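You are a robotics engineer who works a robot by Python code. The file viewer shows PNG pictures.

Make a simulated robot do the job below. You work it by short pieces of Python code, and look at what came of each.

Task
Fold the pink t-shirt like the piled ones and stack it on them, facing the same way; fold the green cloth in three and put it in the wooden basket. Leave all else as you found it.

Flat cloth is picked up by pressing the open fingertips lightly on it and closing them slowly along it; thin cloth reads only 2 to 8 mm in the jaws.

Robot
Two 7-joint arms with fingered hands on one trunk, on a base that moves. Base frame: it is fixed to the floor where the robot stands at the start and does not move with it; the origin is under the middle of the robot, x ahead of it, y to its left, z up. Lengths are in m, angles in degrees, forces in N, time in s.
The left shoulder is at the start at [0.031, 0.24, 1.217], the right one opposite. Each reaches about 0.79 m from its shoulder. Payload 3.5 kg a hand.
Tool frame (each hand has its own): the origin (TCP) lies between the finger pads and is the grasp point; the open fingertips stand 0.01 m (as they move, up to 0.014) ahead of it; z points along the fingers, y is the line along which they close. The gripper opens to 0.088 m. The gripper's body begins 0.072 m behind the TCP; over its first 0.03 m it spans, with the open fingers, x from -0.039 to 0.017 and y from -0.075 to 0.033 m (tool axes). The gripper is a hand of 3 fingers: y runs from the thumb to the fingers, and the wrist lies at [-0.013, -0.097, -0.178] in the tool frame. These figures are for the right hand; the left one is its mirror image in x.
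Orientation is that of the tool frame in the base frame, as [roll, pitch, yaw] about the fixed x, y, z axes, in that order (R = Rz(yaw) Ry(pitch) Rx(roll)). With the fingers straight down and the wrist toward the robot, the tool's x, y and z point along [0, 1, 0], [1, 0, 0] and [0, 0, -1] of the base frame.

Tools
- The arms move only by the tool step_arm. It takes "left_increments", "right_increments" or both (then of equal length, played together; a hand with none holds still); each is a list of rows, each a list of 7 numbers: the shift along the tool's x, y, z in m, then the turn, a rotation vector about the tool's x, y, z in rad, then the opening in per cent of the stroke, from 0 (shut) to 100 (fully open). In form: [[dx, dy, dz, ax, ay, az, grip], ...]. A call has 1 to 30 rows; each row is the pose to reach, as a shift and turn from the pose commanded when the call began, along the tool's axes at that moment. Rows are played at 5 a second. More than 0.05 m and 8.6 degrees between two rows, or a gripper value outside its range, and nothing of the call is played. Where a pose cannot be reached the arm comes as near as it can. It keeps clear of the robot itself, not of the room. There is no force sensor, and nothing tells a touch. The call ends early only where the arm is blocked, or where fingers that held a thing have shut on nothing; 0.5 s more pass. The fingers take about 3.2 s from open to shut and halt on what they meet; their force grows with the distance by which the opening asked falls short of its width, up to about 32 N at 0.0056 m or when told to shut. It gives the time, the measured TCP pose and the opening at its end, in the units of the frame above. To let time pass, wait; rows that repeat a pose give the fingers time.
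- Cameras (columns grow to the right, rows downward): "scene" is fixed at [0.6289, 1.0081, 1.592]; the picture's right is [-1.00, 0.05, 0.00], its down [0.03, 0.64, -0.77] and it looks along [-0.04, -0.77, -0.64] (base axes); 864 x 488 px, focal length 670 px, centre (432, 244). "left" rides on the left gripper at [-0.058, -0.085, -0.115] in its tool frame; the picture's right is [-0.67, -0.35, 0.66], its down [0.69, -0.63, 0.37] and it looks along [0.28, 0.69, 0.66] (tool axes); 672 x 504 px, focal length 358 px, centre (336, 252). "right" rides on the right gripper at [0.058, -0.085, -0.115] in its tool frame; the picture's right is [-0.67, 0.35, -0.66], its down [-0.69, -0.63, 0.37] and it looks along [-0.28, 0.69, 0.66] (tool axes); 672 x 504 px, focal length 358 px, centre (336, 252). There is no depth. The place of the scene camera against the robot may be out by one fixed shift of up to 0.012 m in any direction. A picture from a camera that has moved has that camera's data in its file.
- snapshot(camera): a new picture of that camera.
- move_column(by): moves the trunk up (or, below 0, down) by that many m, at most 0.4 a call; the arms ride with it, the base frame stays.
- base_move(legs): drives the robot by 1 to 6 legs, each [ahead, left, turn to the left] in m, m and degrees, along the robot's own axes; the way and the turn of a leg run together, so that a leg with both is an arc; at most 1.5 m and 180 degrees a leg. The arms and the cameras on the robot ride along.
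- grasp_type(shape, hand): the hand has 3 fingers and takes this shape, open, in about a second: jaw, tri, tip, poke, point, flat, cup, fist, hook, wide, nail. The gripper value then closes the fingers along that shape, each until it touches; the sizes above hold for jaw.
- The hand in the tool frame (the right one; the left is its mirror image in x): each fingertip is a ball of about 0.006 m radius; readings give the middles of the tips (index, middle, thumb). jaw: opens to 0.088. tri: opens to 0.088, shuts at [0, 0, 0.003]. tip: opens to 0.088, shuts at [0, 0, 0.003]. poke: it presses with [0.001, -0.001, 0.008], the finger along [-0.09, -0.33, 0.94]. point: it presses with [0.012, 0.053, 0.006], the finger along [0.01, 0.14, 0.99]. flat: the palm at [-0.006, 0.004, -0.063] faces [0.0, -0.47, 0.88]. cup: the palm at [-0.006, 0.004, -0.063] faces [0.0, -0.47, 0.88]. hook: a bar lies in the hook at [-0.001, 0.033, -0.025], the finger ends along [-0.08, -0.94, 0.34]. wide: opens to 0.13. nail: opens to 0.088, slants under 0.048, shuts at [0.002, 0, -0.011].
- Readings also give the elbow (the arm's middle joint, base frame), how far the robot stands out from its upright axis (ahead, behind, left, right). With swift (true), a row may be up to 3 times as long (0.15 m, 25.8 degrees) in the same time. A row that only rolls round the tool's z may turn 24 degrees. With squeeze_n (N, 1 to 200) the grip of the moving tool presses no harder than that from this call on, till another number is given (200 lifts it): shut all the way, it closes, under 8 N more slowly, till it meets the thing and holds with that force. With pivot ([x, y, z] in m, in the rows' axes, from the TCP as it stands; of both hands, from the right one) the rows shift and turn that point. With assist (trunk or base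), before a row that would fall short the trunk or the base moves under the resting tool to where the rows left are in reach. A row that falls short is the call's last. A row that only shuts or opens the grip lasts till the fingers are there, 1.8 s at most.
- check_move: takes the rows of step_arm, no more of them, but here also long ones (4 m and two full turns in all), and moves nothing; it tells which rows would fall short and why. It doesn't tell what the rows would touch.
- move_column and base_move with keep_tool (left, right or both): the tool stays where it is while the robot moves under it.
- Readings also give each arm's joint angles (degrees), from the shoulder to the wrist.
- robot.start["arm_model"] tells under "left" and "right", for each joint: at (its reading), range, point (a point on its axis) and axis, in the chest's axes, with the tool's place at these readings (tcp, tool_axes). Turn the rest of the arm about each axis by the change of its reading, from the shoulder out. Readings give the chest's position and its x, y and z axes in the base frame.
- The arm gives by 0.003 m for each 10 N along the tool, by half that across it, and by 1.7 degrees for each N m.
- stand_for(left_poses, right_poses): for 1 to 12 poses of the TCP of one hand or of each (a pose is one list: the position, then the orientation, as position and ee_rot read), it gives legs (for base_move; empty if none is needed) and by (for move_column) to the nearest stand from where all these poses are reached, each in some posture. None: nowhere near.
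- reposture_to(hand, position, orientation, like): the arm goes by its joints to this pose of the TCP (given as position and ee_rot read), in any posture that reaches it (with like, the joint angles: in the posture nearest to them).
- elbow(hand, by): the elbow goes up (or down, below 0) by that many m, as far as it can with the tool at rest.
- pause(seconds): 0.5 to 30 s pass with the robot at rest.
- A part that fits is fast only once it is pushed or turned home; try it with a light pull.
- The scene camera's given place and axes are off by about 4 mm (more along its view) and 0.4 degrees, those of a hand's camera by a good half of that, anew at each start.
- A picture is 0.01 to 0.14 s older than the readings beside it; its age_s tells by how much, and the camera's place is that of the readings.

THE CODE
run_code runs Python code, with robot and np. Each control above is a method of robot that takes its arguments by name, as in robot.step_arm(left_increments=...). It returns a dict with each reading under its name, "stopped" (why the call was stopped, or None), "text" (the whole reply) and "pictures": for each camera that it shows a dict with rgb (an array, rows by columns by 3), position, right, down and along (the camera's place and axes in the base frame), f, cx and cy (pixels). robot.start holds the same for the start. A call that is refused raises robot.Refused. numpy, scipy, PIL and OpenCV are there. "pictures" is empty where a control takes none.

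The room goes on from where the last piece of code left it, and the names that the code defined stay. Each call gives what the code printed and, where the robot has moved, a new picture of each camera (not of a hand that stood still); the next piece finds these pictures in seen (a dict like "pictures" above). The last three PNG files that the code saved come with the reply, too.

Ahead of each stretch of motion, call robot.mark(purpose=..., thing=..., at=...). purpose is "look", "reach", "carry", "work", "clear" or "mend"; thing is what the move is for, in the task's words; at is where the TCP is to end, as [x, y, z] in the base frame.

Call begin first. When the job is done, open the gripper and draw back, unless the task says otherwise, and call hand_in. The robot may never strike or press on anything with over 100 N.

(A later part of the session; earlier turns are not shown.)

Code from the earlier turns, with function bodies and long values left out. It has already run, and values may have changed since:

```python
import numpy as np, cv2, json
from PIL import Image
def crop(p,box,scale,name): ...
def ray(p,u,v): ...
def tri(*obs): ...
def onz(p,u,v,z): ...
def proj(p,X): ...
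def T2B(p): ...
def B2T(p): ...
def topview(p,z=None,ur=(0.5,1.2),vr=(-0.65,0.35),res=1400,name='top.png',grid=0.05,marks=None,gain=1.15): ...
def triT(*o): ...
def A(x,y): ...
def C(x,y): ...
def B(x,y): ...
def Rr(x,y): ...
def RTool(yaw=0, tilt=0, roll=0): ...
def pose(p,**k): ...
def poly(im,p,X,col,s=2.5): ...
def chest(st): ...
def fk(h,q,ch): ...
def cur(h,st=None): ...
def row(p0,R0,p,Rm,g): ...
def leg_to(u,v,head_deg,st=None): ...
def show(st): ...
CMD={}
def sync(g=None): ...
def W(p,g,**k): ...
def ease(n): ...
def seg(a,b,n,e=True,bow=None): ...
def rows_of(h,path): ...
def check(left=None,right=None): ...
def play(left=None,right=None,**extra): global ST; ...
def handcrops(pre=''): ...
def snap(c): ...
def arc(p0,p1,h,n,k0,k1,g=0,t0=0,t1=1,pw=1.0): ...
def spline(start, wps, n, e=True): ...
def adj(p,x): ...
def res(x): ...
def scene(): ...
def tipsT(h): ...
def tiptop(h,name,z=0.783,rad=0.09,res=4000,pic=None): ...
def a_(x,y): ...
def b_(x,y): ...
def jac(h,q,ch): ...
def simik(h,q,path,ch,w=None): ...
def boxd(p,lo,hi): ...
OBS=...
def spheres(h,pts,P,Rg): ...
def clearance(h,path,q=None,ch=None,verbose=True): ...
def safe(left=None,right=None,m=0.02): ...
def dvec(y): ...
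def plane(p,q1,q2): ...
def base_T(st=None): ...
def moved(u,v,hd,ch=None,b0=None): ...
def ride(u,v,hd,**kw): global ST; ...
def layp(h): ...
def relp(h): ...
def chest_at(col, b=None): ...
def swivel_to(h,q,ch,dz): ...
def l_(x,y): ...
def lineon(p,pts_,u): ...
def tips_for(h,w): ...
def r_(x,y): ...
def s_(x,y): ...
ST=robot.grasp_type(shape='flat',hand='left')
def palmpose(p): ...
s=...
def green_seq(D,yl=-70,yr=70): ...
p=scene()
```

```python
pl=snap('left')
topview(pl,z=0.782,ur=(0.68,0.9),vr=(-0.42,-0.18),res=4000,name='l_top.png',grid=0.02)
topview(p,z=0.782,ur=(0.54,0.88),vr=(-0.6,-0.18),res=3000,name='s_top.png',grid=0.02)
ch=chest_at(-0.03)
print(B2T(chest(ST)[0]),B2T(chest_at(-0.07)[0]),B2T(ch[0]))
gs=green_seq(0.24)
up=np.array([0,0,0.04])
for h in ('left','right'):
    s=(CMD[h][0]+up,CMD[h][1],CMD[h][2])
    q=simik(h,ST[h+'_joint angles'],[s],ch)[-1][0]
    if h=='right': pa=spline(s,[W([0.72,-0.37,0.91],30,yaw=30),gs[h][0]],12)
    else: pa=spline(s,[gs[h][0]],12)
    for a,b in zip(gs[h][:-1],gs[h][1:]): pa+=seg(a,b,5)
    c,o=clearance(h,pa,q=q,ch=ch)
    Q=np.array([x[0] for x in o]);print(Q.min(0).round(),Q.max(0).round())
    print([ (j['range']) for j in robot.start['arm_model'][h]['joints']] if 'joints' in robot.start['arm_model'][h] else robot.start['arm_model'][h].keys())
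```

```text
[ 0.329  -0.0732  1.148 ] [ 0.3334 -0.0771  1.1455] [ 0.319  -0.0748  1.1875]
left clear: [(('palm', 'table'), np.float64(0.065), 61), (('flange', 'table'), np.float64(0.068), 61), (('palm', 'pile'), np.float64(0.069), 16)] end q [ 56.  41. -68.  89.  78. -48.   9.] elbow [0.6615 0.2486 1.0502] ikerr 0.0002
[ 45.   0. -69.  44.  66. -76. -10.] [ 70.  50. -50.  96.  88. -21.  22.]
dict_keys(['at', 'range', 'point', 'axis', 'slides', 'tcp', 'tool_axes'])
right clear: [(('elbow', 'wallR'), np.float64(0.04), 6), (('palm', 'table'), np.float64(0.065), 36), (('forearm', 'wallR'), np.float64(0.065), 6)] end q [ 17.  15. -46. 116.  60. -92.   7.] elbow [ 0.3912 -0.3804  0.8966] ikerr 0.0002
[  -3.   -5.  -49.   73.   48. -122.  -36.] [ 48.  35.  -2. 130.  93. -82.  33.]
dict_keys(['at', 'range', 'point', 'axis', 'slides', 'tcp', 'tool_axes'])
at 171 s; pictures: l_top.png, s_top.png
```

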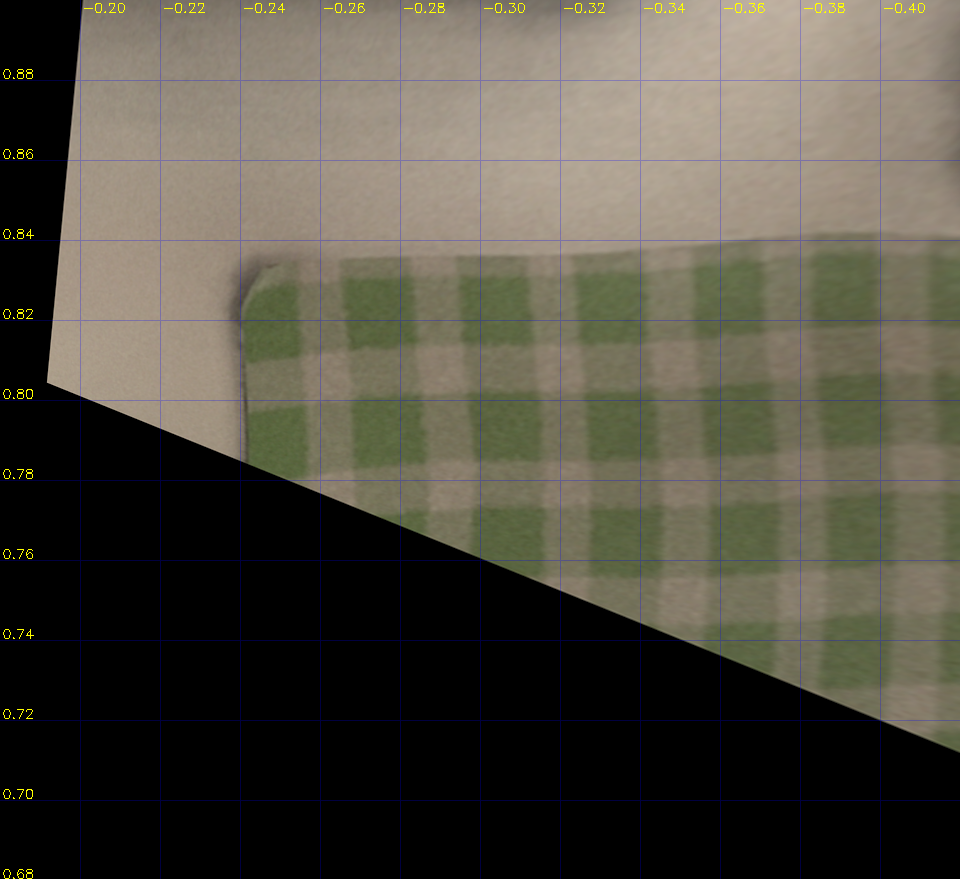

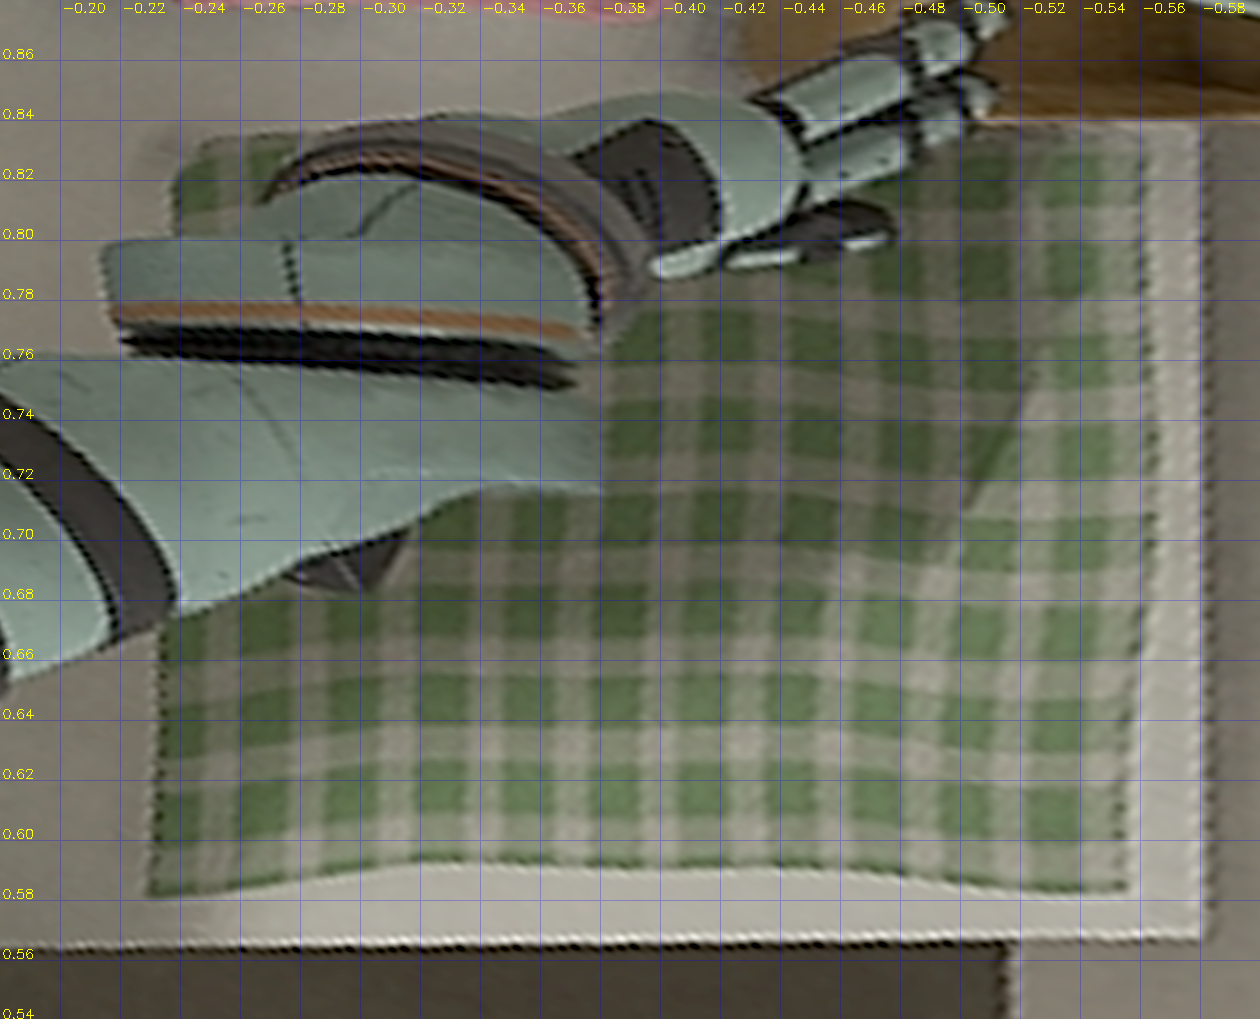

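```python
robot.mark(purpose='reach',thing='green cloth',at=list(T2B([0.808,-0.253,0.79])))
ST=robot.move_column(by=0.04)
ST=robot.grasp_type(shape='jaw',hand='left')
sync();show(ST)
aL=W([0.808,-0.253,0.815],32,yaw=-70);aR=W([0.606,-0.246,0.815],32,yaw=70)
L=spline(CMD['left'],[W([0.815,-0.245,0.865],45,yaw=-70,tilt=8),aL],16)
R=spline(CMD['right'],[W([0.73,-0.375,0.915],30,yaw=30,roll=8),W([0.615,-0.27,0.86],32,yaw=64),aR],16)
ok=safe(L,R);print(ok)
```

```text
left T [ 0.8639 -0.2293  0.913 ] rot [149.9, -0.3, 44.4] w 0.0818 elbow [0.6612 0.1829 1.03  ] q [56.3, 26.4, -53.0, 79.1, 77.0, -29.1, -8.5]
right T [ 0.9299 -0.3855  0.9306] rot [179.9, -21.8, 112.2] w 0.0252 elbow [ 0.5457 -0.4494  1.032 ] q [52.3, 28.1, -9.1, 64.1, 72.1, -80.6, 33.0]
base [ 0.3122 -0.0736] -9.417143631504317 chest [ 0.316  -0.0711  1.1885] t 173.2 stopped None
left clear: [(('palm', 'pile'), np.float64(0.091), 15), (('flange', 'pile'), np.float64(0.093), 15), (('palm', 'table'), np.float64(0.111), 15)] end q [ 64.  13. -63.  64.  72. -55.  14.] elbow [0.6644 0.0984 1.0382] ikerr 0.0003
right clear: [(('elbow', 'wallR'), np.float64(0.014), 8), (('forearm', 'wallR'), np.float64(0.04), 7), (('wrist', 'wallR'), np.float64(0.071), 3)] end q [  8.  31. -23. 123.  84. -96. -10.] elbow [ 0.3345 -0.4641  0.9232] ikerr 0.0
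False
at 173 s; pictures: scene, right, left
```

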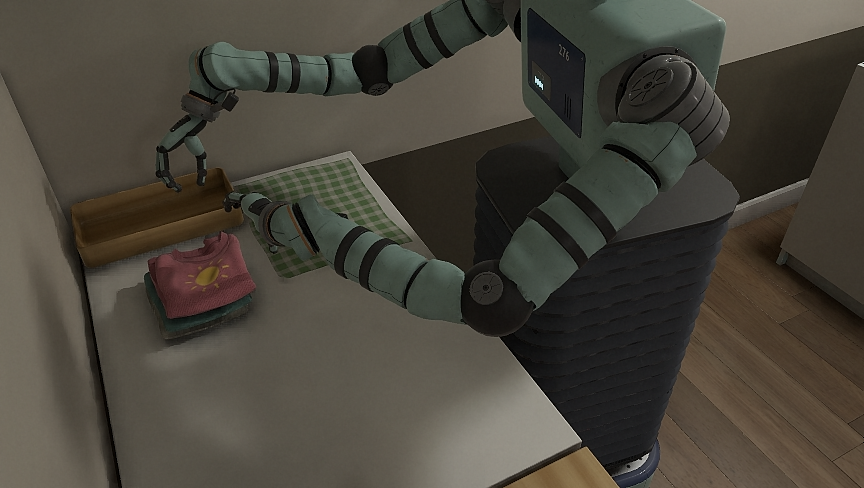

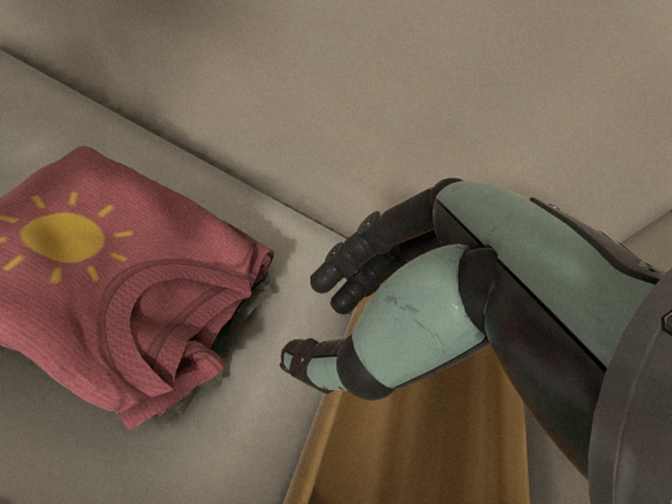

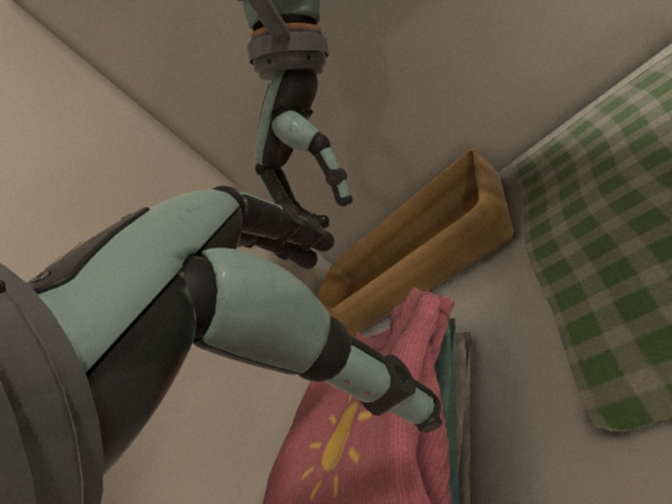

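```python
res=[]
for u1,v1,z1 in [(0.76,-0.36,0.88),(0.76,-0.35,0.865),(0.73,-0.35,0.87),(0.78,-0.37,0.87)]:
  for y1 in (0,10,20):
    for r1 in (0,-10,10):
      for y2 in (40,55):
        R=spline(CMD['right'],[W([u1,v1,z1],30,yaw=y1,roll=r1),W([0.63,-0.265,0.84],32,yaw=y2),aR],16)
        c,o=clearance('right',R,verbose=False)
        res.append((round(c,3),u1,v1,z1,y1,r1,y2,o[-1][1][3].round(3)))
res.sort(key=lambda x:-x[0])
for r in res[:12]: print(r)
```

```text
(np.float64(0.042), 0.76, -0.35, 0.865, 20, 10, 55, array([ 0.344, -0.488,  0.939]))
(np.float64(0.039), 0.76, -0.36, 0.88, 20, 10, 40, array([ 0.348, -0.497,  0.946]))
(np.float64(0.039), 0.78, -0.37, 0.87, 20, 10, 40, array([ 0.348, -0.497,  0.946]))
(np.float64(0.039), 0.78, -0.37, 0.87, 20, 10, 55, array([ 0.343, -0.486,  0.937]))
(np.float64(0.038), 0.76, -0.35, 0.865, 20, 10, 40, array([ 0.349, -0.498,  0.947]))
(np.float64(0.038), 0.73, -0.35, 0.87, 20, 10, 40, array([ 0.348, -0.498,  0.947]))
(np.float64(0.038), 0.73, -0.35, 0.87, 20, 10, 55, array([ 0.343, -0.488,  0.939]))
(np.float64(0.037), 0.76, -0.36, 0.88, 20, 10, 55, array([ 0.342, -0.485,  0.937]))
(np.float64(0.036), 0.76, -0.36, 0.88, 10, 10, 55, array([ 0.346, -0.494,  0.944]))
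(np.float64(0.036), 0.76, -0.35, 0.865, 10, 10, 55, array([ 0.348, -0.497,  0.946]))
(np.float64(0.036), 0.78, -0.37, 0.87, 10, 10, 55, array([ 0.346, -0.494,  0.944]))
(np.float64(0.035), 0.73, -0.35, 0.87, 10, 10, 55, array([ 0.348, -0.497,  0.946]))
at 173 s; pictures: none, as the robot has not moved
```

```python
def handpts(h,w):
    sg=1 if h=='right' else -1;y=0.0065+w[2]/100*0.0435
    P=[[0,y,0],[0,-y,0],[0,0.045,-0.04],[0,0.03,-0.07],[0,-0.04,-0.04],[0,-0.04,-0.08],[0,0,-0.1],[sg*-0.011,-0.06,-0.12],[sg*0.062,-0.092,-0.122],[sg*-0.013,-0.097,-0.178]]
    return np.array([w[0]+w[1]@np.array(t) for t in P])
def handgap(L,R):
    return min(np.linalg.norm(handpts('left',a)[:,None]-handpts('right',b)[None],axis=2).min() for a,b in zip(L,R))
R=spline(CMD['right'],[W([0.76,-0.36,0.868],30,yaw=20,roll=10),W([0.63,-0.265,0.84],32,yaw=55),aR],16)
L=spline(CMD['left'],[W([0.84,-0.21,0.90],60,yaw=-70,tilt=15),aL],16)
print('gap',handgap(L,R))
gs=green_seq(0.24)
for h,pa0 in (('left',L),('right',R)):
    pa=list(pa0)
    for a,b in zip(gs[h][1:-1],gs[h][2:]): pa+=seg(a,b,5)
    c,o=clearance(h,pa)
    Q=np.array([x[0] for x in o]);print(Q.min(0).round(),Q.max(0).round())
    print(robot.start['arm_model'][h]['range'])
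print(safe(L,R))
```

```text
gap 0.11079099605457532
left clear: [(('palm', 'table'), np.float64(0.065), 60), (('flange', 'table'), np.float64(0.068), 60), (('palm', 'pile'), np.float64(0.069), 50)] end q [ 59.  41. -72.  88.  78. -44.   9.] elbow [0.6669 0.2474 1.0627] ikerr 0.0003
[ 48.  -1. -72.  41.  66. -74.  -8.] [ 72.  51. -53.  95.  90. -17.  21.]
[[-66.0, 170.0], [-23.0, 147.0], [-147.0, 147.0], [2.0, 144.0], [-164.0, 164.0], [-164.0, 164.0], [-172.0, 172.0]]
right clear: [(('elbow', 'wallR'), np.float64(0.011), 45), (('forearm', 'wallR'), np.float64(0.059), 45), (('palm', 'table'), np.float64(0.065), 35)] end q [ 23.  20. -52. 116.  60. -85.  11.] elbow [ 0.4156 -0.4067  0.914 ] ikerr 0.0002
[   1.    2.  -56.   68.   51. -113.  -35.] [ 50.  45.  -9. 130.  92. -68.  32.]
[[-66.0, 170.0], [-23.0, 147.0], [-147.0, 147.0], [2.0, 144.0], [-164.0, 164.0], [-164.0, 164.0], [-172.0, 172.0]]
left clear: [(('palm', 'pile'), np.float64(0.091), 15), (('flange', 'pile'), np.float64(0.093), 15), (('palm', 'table'), np.float64(0.111), 15)] end q [ 65.  13. -65.  64.  73. -54.  14.] elbow [0.6668 0.0988 1.0421] ikerr 0.0
right clear: [(('elbow', 'wallR'), np.float64(0.039), 8), (('forearm', 'wallR'), np.float64(0.065), 7), (('wrist', 'wallR'), np.float64(0.074), 0)] end q [ 11.  36. -27. 123.  83. -90.  -9.] elbow [ 0.3431 -0.4869  0.9382] ikerr 0.0
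every row is in reach
True
at 173 s; pictures: scene
```

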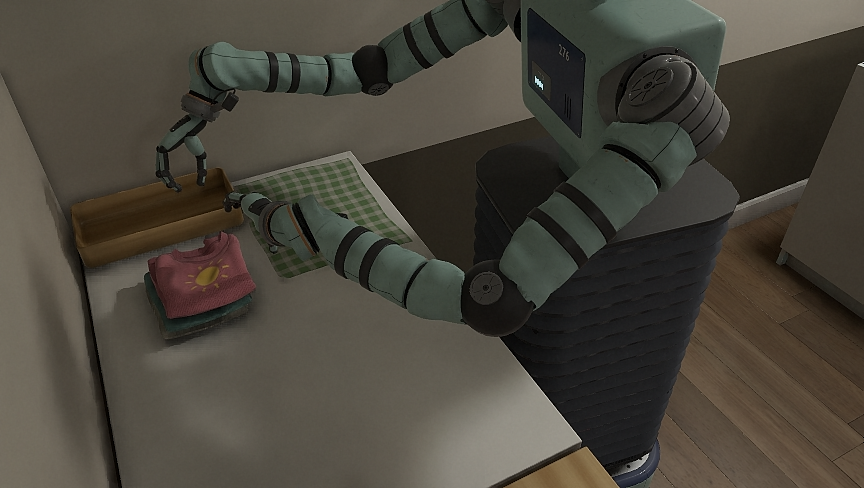

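```python
robot.mark(purpose='reach',thing='green cloth',at=list(T2B([0.606,-0.246,0.79])))
play(L,R);show(ST)
a=tiptop('left',None,z=0.782,rad=0.07);b=tiptop('right',None,z=0.782,rad=0.07)
Image.fromarray(np.hstack([a[:555,:555],b[:555,:555]])).save('tips.png')
print(tipsT('left'),tipsT('right'))
```

```text
left err mm [-0.3  0.3  0.3] tips [[-0.0052, 0.0194, 0.0034], [0.0092, 0.0198, 0.0026], [-0.0009, -0.021, 0.0019]]
right err mm [-0.4 -1.1 -0.6] tips [[0.0049, 0.0191, 0.0026], [-0.0087, 0.0204, 0.0028], [-0.0006, -0.0211, 0.002]]
left T [ 0.8077 -0.2527  0.8153] rot [-179.8, 0.2, 43.9] w 0.0296 elbow [0.6655 0.0998 1.044 ] q [64.7, 13.2, -64.9, 64.6, 73.6, -54.0, 13.9]
right T [ 0.6056 -0.2471  0.8144] rot [179.9, 0.3, -175.8] w 0.0281 elbow [ 0.3396 -0.4883  0.94  ] q [10.5, 36.9, -27.3, 123.4, 83.0, -88.9, -9.2]
base [ 0.3122 -0.0736] -9.417143631504317 chest [ 0.3146 -0.0714  1.1891] t 177.6 stopped None
[array([ 0.8094, -0.2727,  0.8119]), array([ 0.8231, -0.2682,  0.8126]), array([ 0.7998, -0.2332,  0.8135])] [array([ 0.6076, -0.2275,  0.8118]), array([ 0.6208, -0.2309,  0.8117]), array([ 0.599 , -0.2671,  0.8124])]
at 178 s; pictures: scene, right, left, tips.png
```

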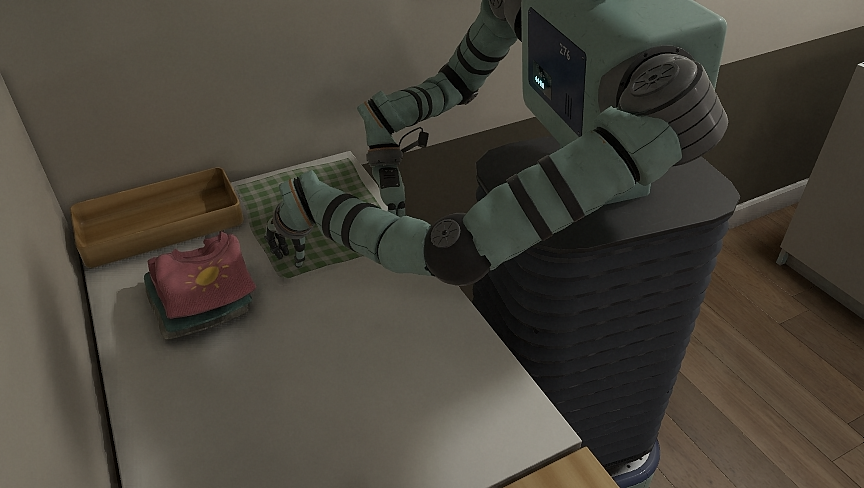

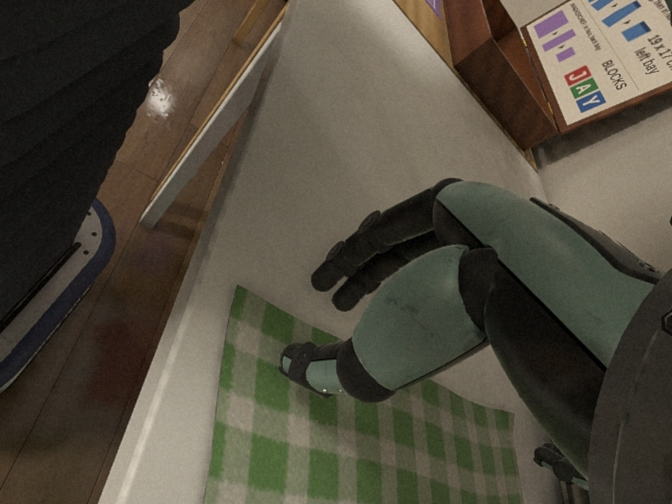

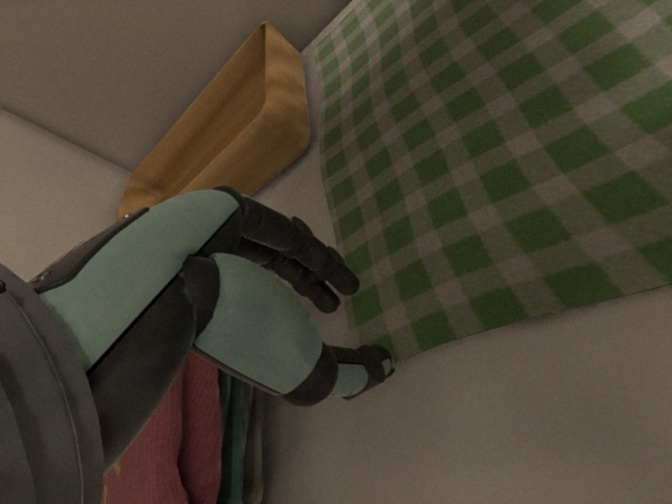

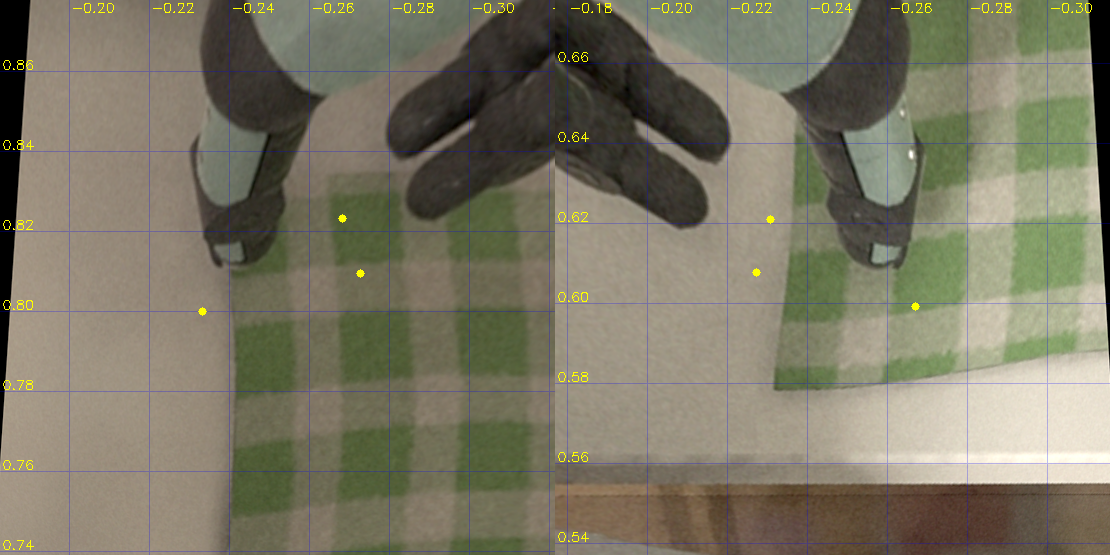

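```python
robot.mark(purpose='reach',thing='green cloth',at=list(T2B([0.606,-0.246,0.787])))
dL=W([0.807,-0.253,0.787],32,yaw=-70);dR=W([0.606,-0.2455,0.7875],32,yaw=70)
cL=W([0.808,-0.256,0.7875],0,yaw=-70);cR=W([0.605,-0.2485,0.788],0,yaw=70)
L=seg(CMD['left'],dL,5)+seg(dL,cL,9,e=False)+[cL]*2
R=seg(CMD['right'],dR,5)+seg(dR,cR,9,e=False)+[cR]*2
if safe(L,R):
    play(L,R,squeeze_n=13);show(ST)
    handcrops()
```

```text
left clear: [(('palm', 'pile'), np.float64(0.071), 13), (('flange', 'pile'), np.float64(0.073), 15), (('palm', 'table'), np.float64(0.083), 4)] end q [ 63.  10. -66.  58.  73. -49.   9.] elbow [0.6565 0.0862 1.0335] ikerr 0.0002
right clear: [(('elbow', 'wallR'), np.float64(0.049), 0), (('palm', 'table'), np.float64(0.083), 4), (('flange', 'table'), np.float64(0.089), 4)] end q [  9.  35. -28. 119.  81. -86. -15.] elbow [ 0.3326 -0.4793  0.9327] ikerr 0.0002
every row is in reach
left err mm [-0.3  0.5  2.4] tips [[-0.0038, 0.0084, 0.0028], [0.0092, 0.0086, 0.0022], [-0.0012, -0.0034, -0.0002]]
right err mm [-0.2 -0.7  1.1] tips [[0.0048, 0.0074, 0.0029], [-0.0087, 0.0071, 0.0032], [0.0008, -0.0054, 0.0007]]
left T [ 0.8077 -0.2555  0.7899] rot [-179.9, 0.2, 43.9] w 0.007 elbow [0.6565 0.0896 1.034 ] q [63.2, 10.4, -65.2, 58.8, 73.1, -50.3, 9.0]
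right T [ 0.6048 -0.2492  0.7891] rot [179.9, 0.3, -175.8] w 0.0063 elbow [ 0.3308 -0.481   0.935 ] q [8.6, 35.6, -27.9, 119.5, 80.6, -85.5, -14.7]
base [ 0.3122 -0.0736] -9.417143631504317 chest [ 0.3136 -0.071   1.1891] t 182.1 stopped None
at 182 s; pictures: scene, right, left, a.png, b.png
```

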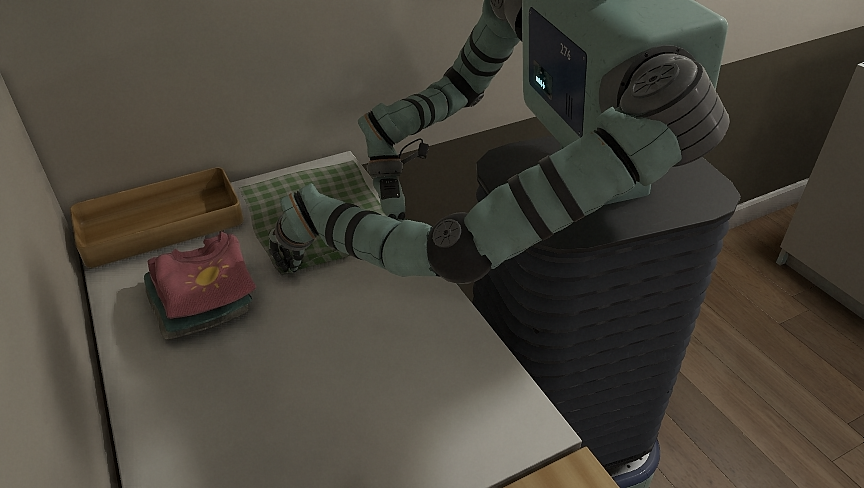

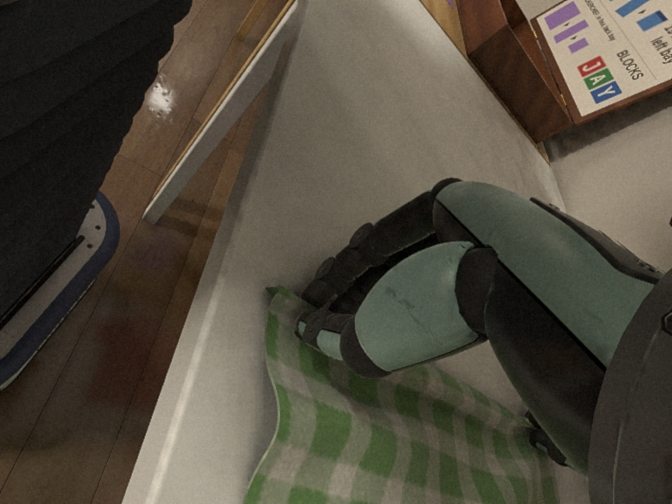

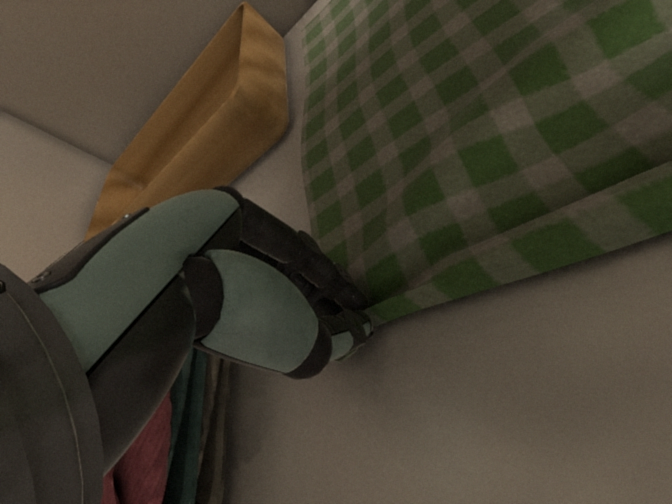

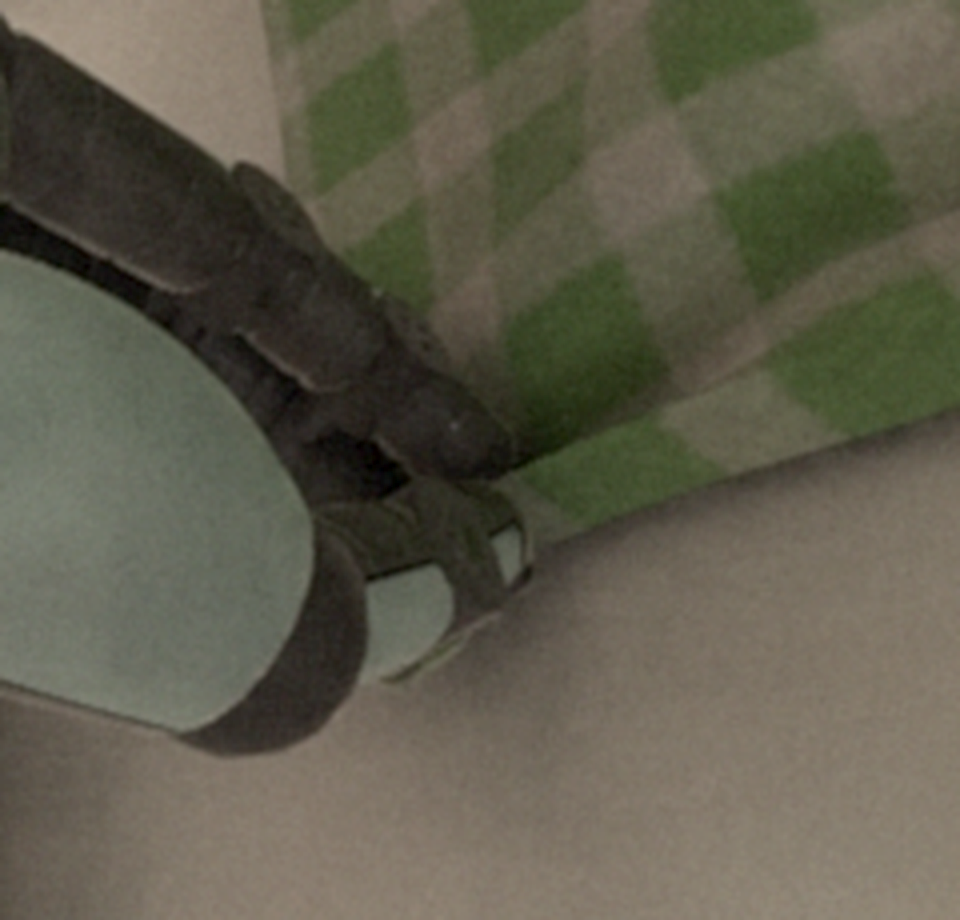

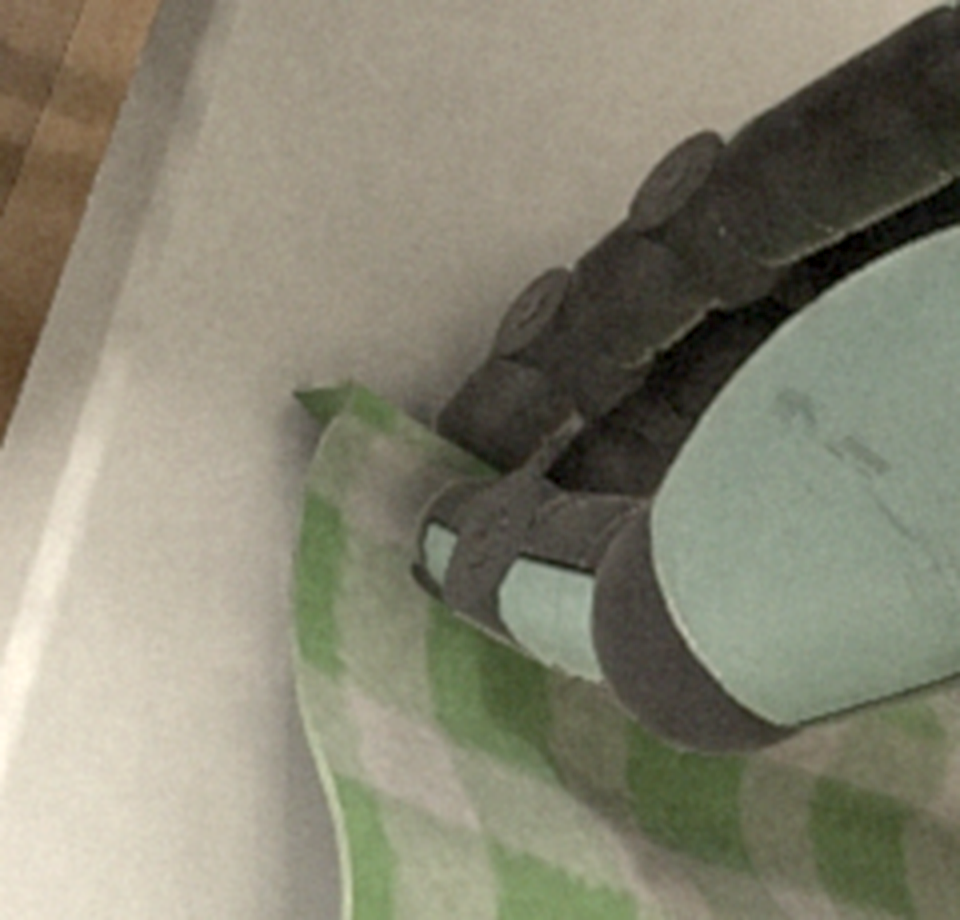

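```python
robot.mark(purpose='work',thing='green cloth',at=list(T2B([0.617,-0.008,0.803])))
L=spline(CMD['left'],[W([0.812,-0.215,0.802],0,yaw=-70),W([0.821,-0.010,0.805],0,yaw=-70)],14)
R=spline(CMD['right'],[W([0.607,-0.208,0.802],0,yaw=70),W([0.616,-0.008,0.805],0,yaw=70)],14)
if safe(L,R):
    play(L,R);show(ST)
    p=scene();topview(p,z=0.782,ur=(0.54,0.9),vr=(-0.42,0.08),res=2400,name='s_top.png',grid=0.02)
    topview(snap('left'),z=0.782,ur=(0.54,0.9),vr=(-0.42,0.08),res=2400,name='l_top.png',grid=0.02)
```

```text
left clear: [(('palm', 'pile'), np.float64(0.073), 0), (('flange', 'pile'), np.float64(0.075), 0), (('palm', 'table'), np.float64(0.088), 0)] end q [ 48.  50. -60.  91.  87. -49.  -5.] elbow [0.6299 0.3057 1.0548] ikerr 0.0003
right clear: [(('elbow', 'wallR'), np.float64(0.059), 0), (('palm', 'table'), np.float64(0.088), 0), (('flange', 'table'), np.float64(0.094), 0)] end q [ 22.   3. -50. 105.  54. -92.  10.] elbow [ 0.4178 -0.3145  0.9013] ikerr 0.0
every row is in reach
left err mm [0.7 2.2 0.6] tips [[-0.0046, 0.008, 0.0029], [0.0088, 0.0066, 0.0026], [-0.0012, -0.0034, -0.0002]]
right err mm [-0.2  0.7 -0.2] tips [[0.0048, 0.0074, 0.0029], [-0.0087, 0.0071, 0.0032], [-0.0002, -0.0063, 0.001]]
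left T [ 0.8217 -0.0078  0.8056] rot [-179.9, 0.2, 44.0] w 0.0059 elbow [0.6288 0.3082 1.055 ] q [48.0, 50.5, -59.0, 92.2, 87.6, -50.1, -5.0]
right T [ 0.6158 -0.0073  0.8048] rot [-179.9, 0.3, -175.8] w 0.0052 elbow [ 0.4639 -0.3534  0.924 ] q [32.5, 10.5, -59.6, 106.4, 55.6, -83.5, 19.8]
base [ 0.3122 -0.0736] -9.417143631504317 chest [ 0.3151 -0.0693  1.1887] t 185.5 stopped None
at 185 s; pictures: scene, right, left, s_top.png, l_top.png
```

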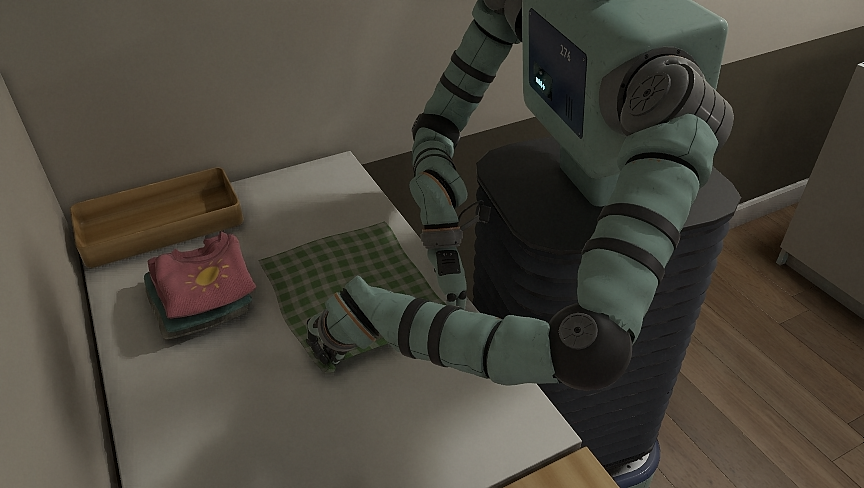

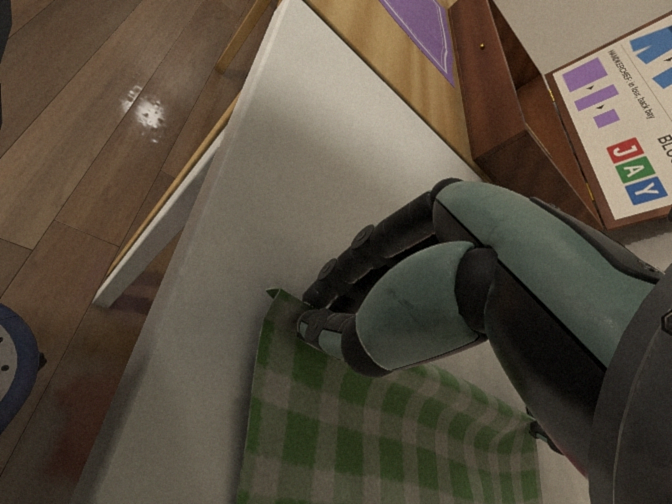

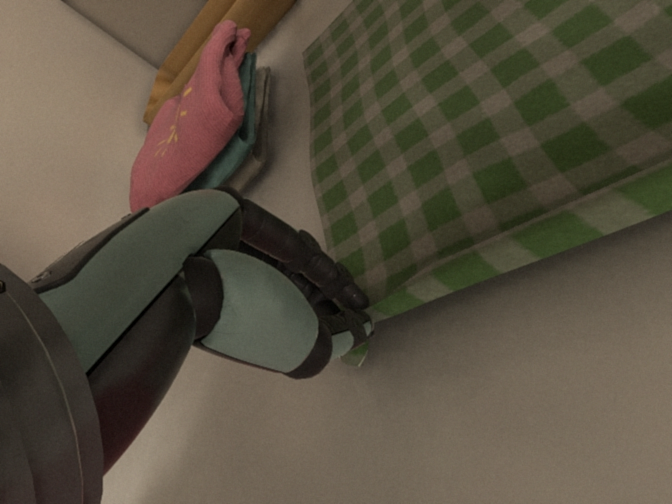

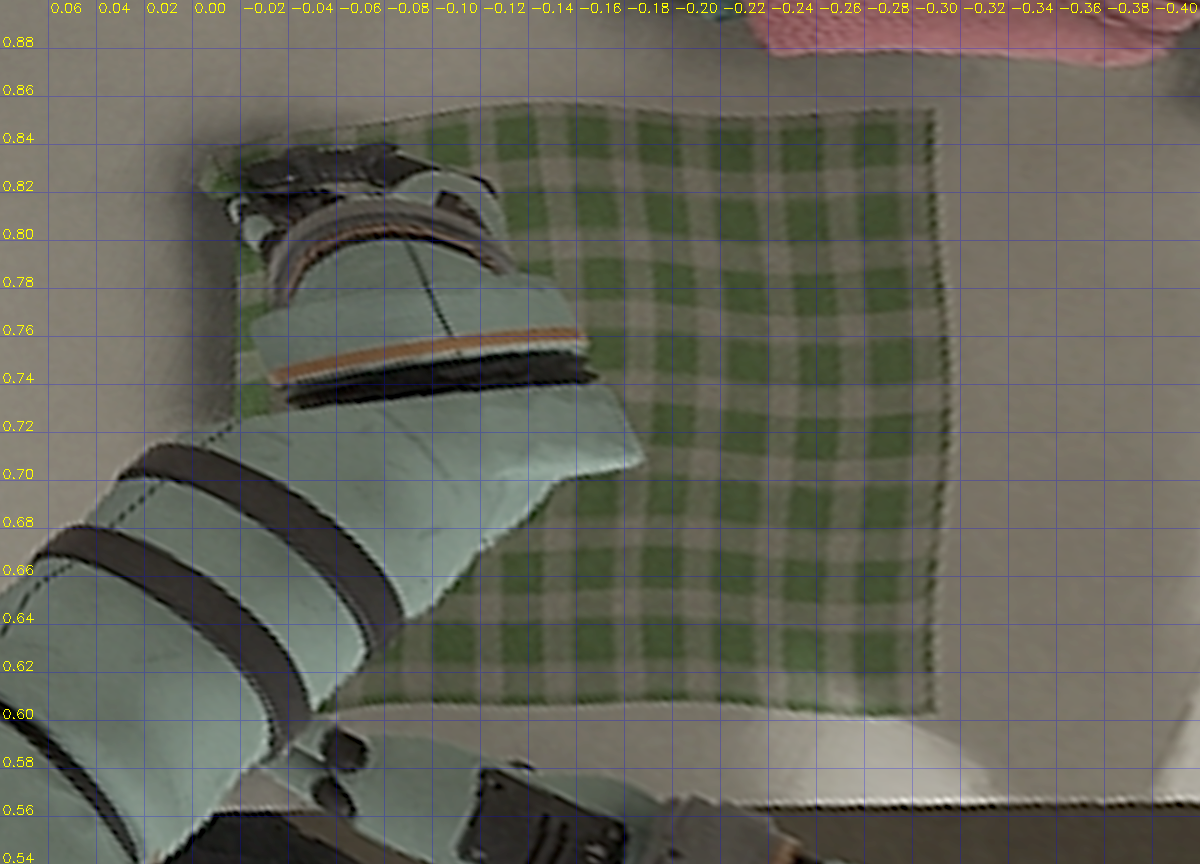

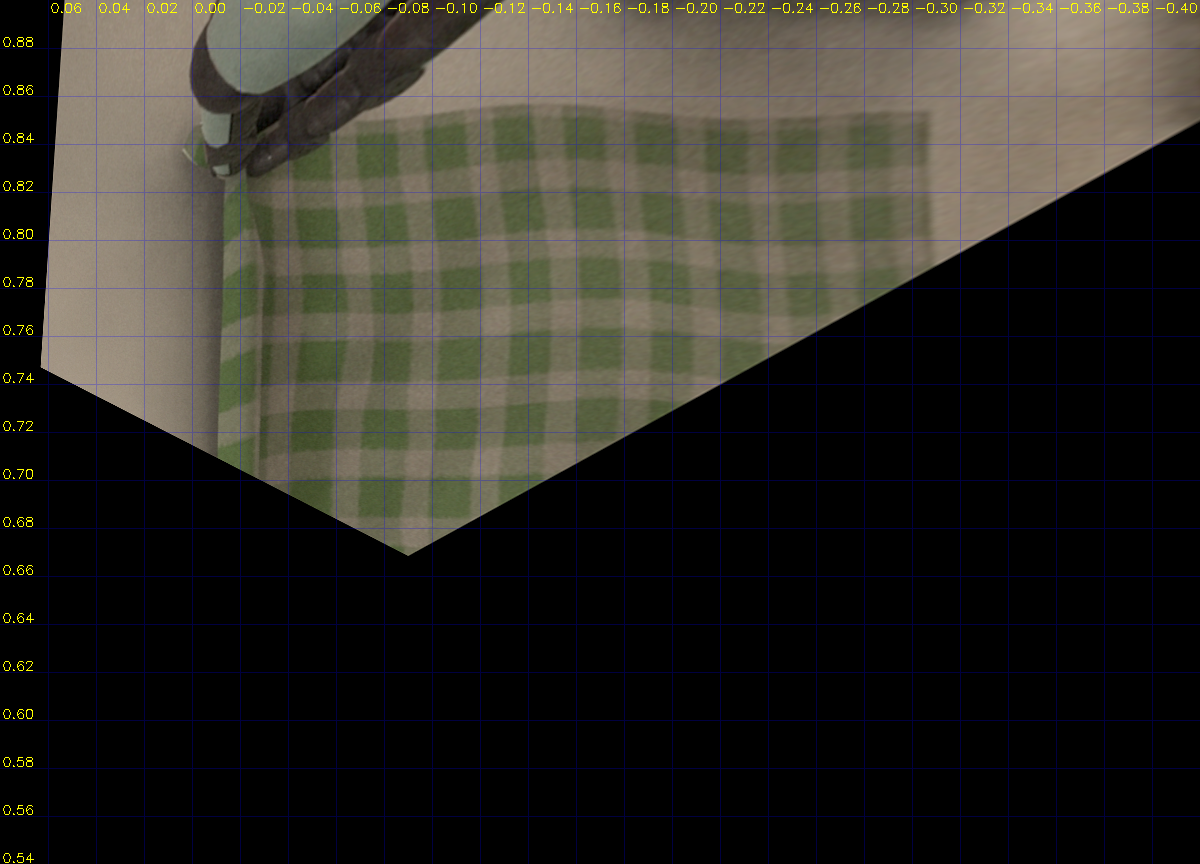

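```python
robot.mark(purpose='work',thing='green cloth',at=list(T2B([0.622,-0.165,0.80])))
L=arc([0.821,-0.010,0.805],[0.826,-0.166,0.80],0.05,14,dict(yaw=-70),dict(yaw=-70,tilt=-22))
R=arc([0.616,-0.008,0.805],[0.621,-0.164,0.80],0.05,14,dict(yaw=70),dict(yaw=70,tilt=22))
if safe(L,R):
    play(L,R);show(ST)
    p=scene();topview(p,z=0.785,ur=(0.54,0.9),vr=(-0.42,0.08),res=2400,name='s_top.png',grid=0.02)
    a=topview(snap('left'),z=0.785,ur=(0.56,0.9),vr=(-0.34,-0.04),res=2400,name=None,grid=0.02,marks=tipsT('left'))
    b=topview(snap('right'),z=0.785,ur=(0.56,0.9),vr=(-0.34,-0.04),res=2400,name=None,grid=0.02,marks=tipsT('right'))
    Image.fromarray(np.hstack([a,b])).save('tips.png')
```

```text
left clear: [(('palm', 'pile'), np.float64(0.07), 13), (('flange', 'pile'), np.float64(0.074), 13), (('palm', 'table'), np.float64(0.11), 13)] end q [ 71.  15. -71.  55.  91. -74.  13.] elbow [0.6814 0.0952 1.0736] ikerr 0.0
right clear: [(('elbow', 'wallR'), np.float64(0.039), 12), (('palm', 'table'), np.float64(0.065), 13), (('flange', 'table'), np.float64(0.068), 13)] end q [ 15.  40. -43. 114.  84. -48. -32.] elbow [ 0.3578 -0.497   0.9496] ikerr 0.0
every row is in reach
left err mm [0.3 0.9 0.4] tips [[-0.0061, 0.0079, 0.0031], [0.0087, 0.004, 0.0017], [-0.0015, -0.0022, -0.0003]]
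right err mm [-0.1 -0.7  0.1] tips [[0.0058, 0.0074, 0.0031], [-0.0087, 0.0071, 0.0032], [-0.0002, -0.0063, 0.001]]
left T [ 0.8263 -0.1651  0.8004] rot [-157.8, -0.1, 44.1] w 0.0037 elbow [0.6812 0.0982 1.075 ] q [71.1, 15.4, -71.0, 56.3, 91.4, -74.1, 13.7]
right T [ 0.6209 -0.1647  0.8001] rot [157.8, -0.1, -175.7] w 0.0044 elbow [ 0.357  -0.4983  0.95  ] q [14.8, 40.2, -43.3, 114.6, 83.9, -47.4, -32.0]
base [ 0.3122 -0.0736] -9.417143631504317 chest [ 0.3148 -0.0715  1.1891] t 188.7 stopped None
at 189 s; pictures: scene, right, left, s_top.png, tips.png
```

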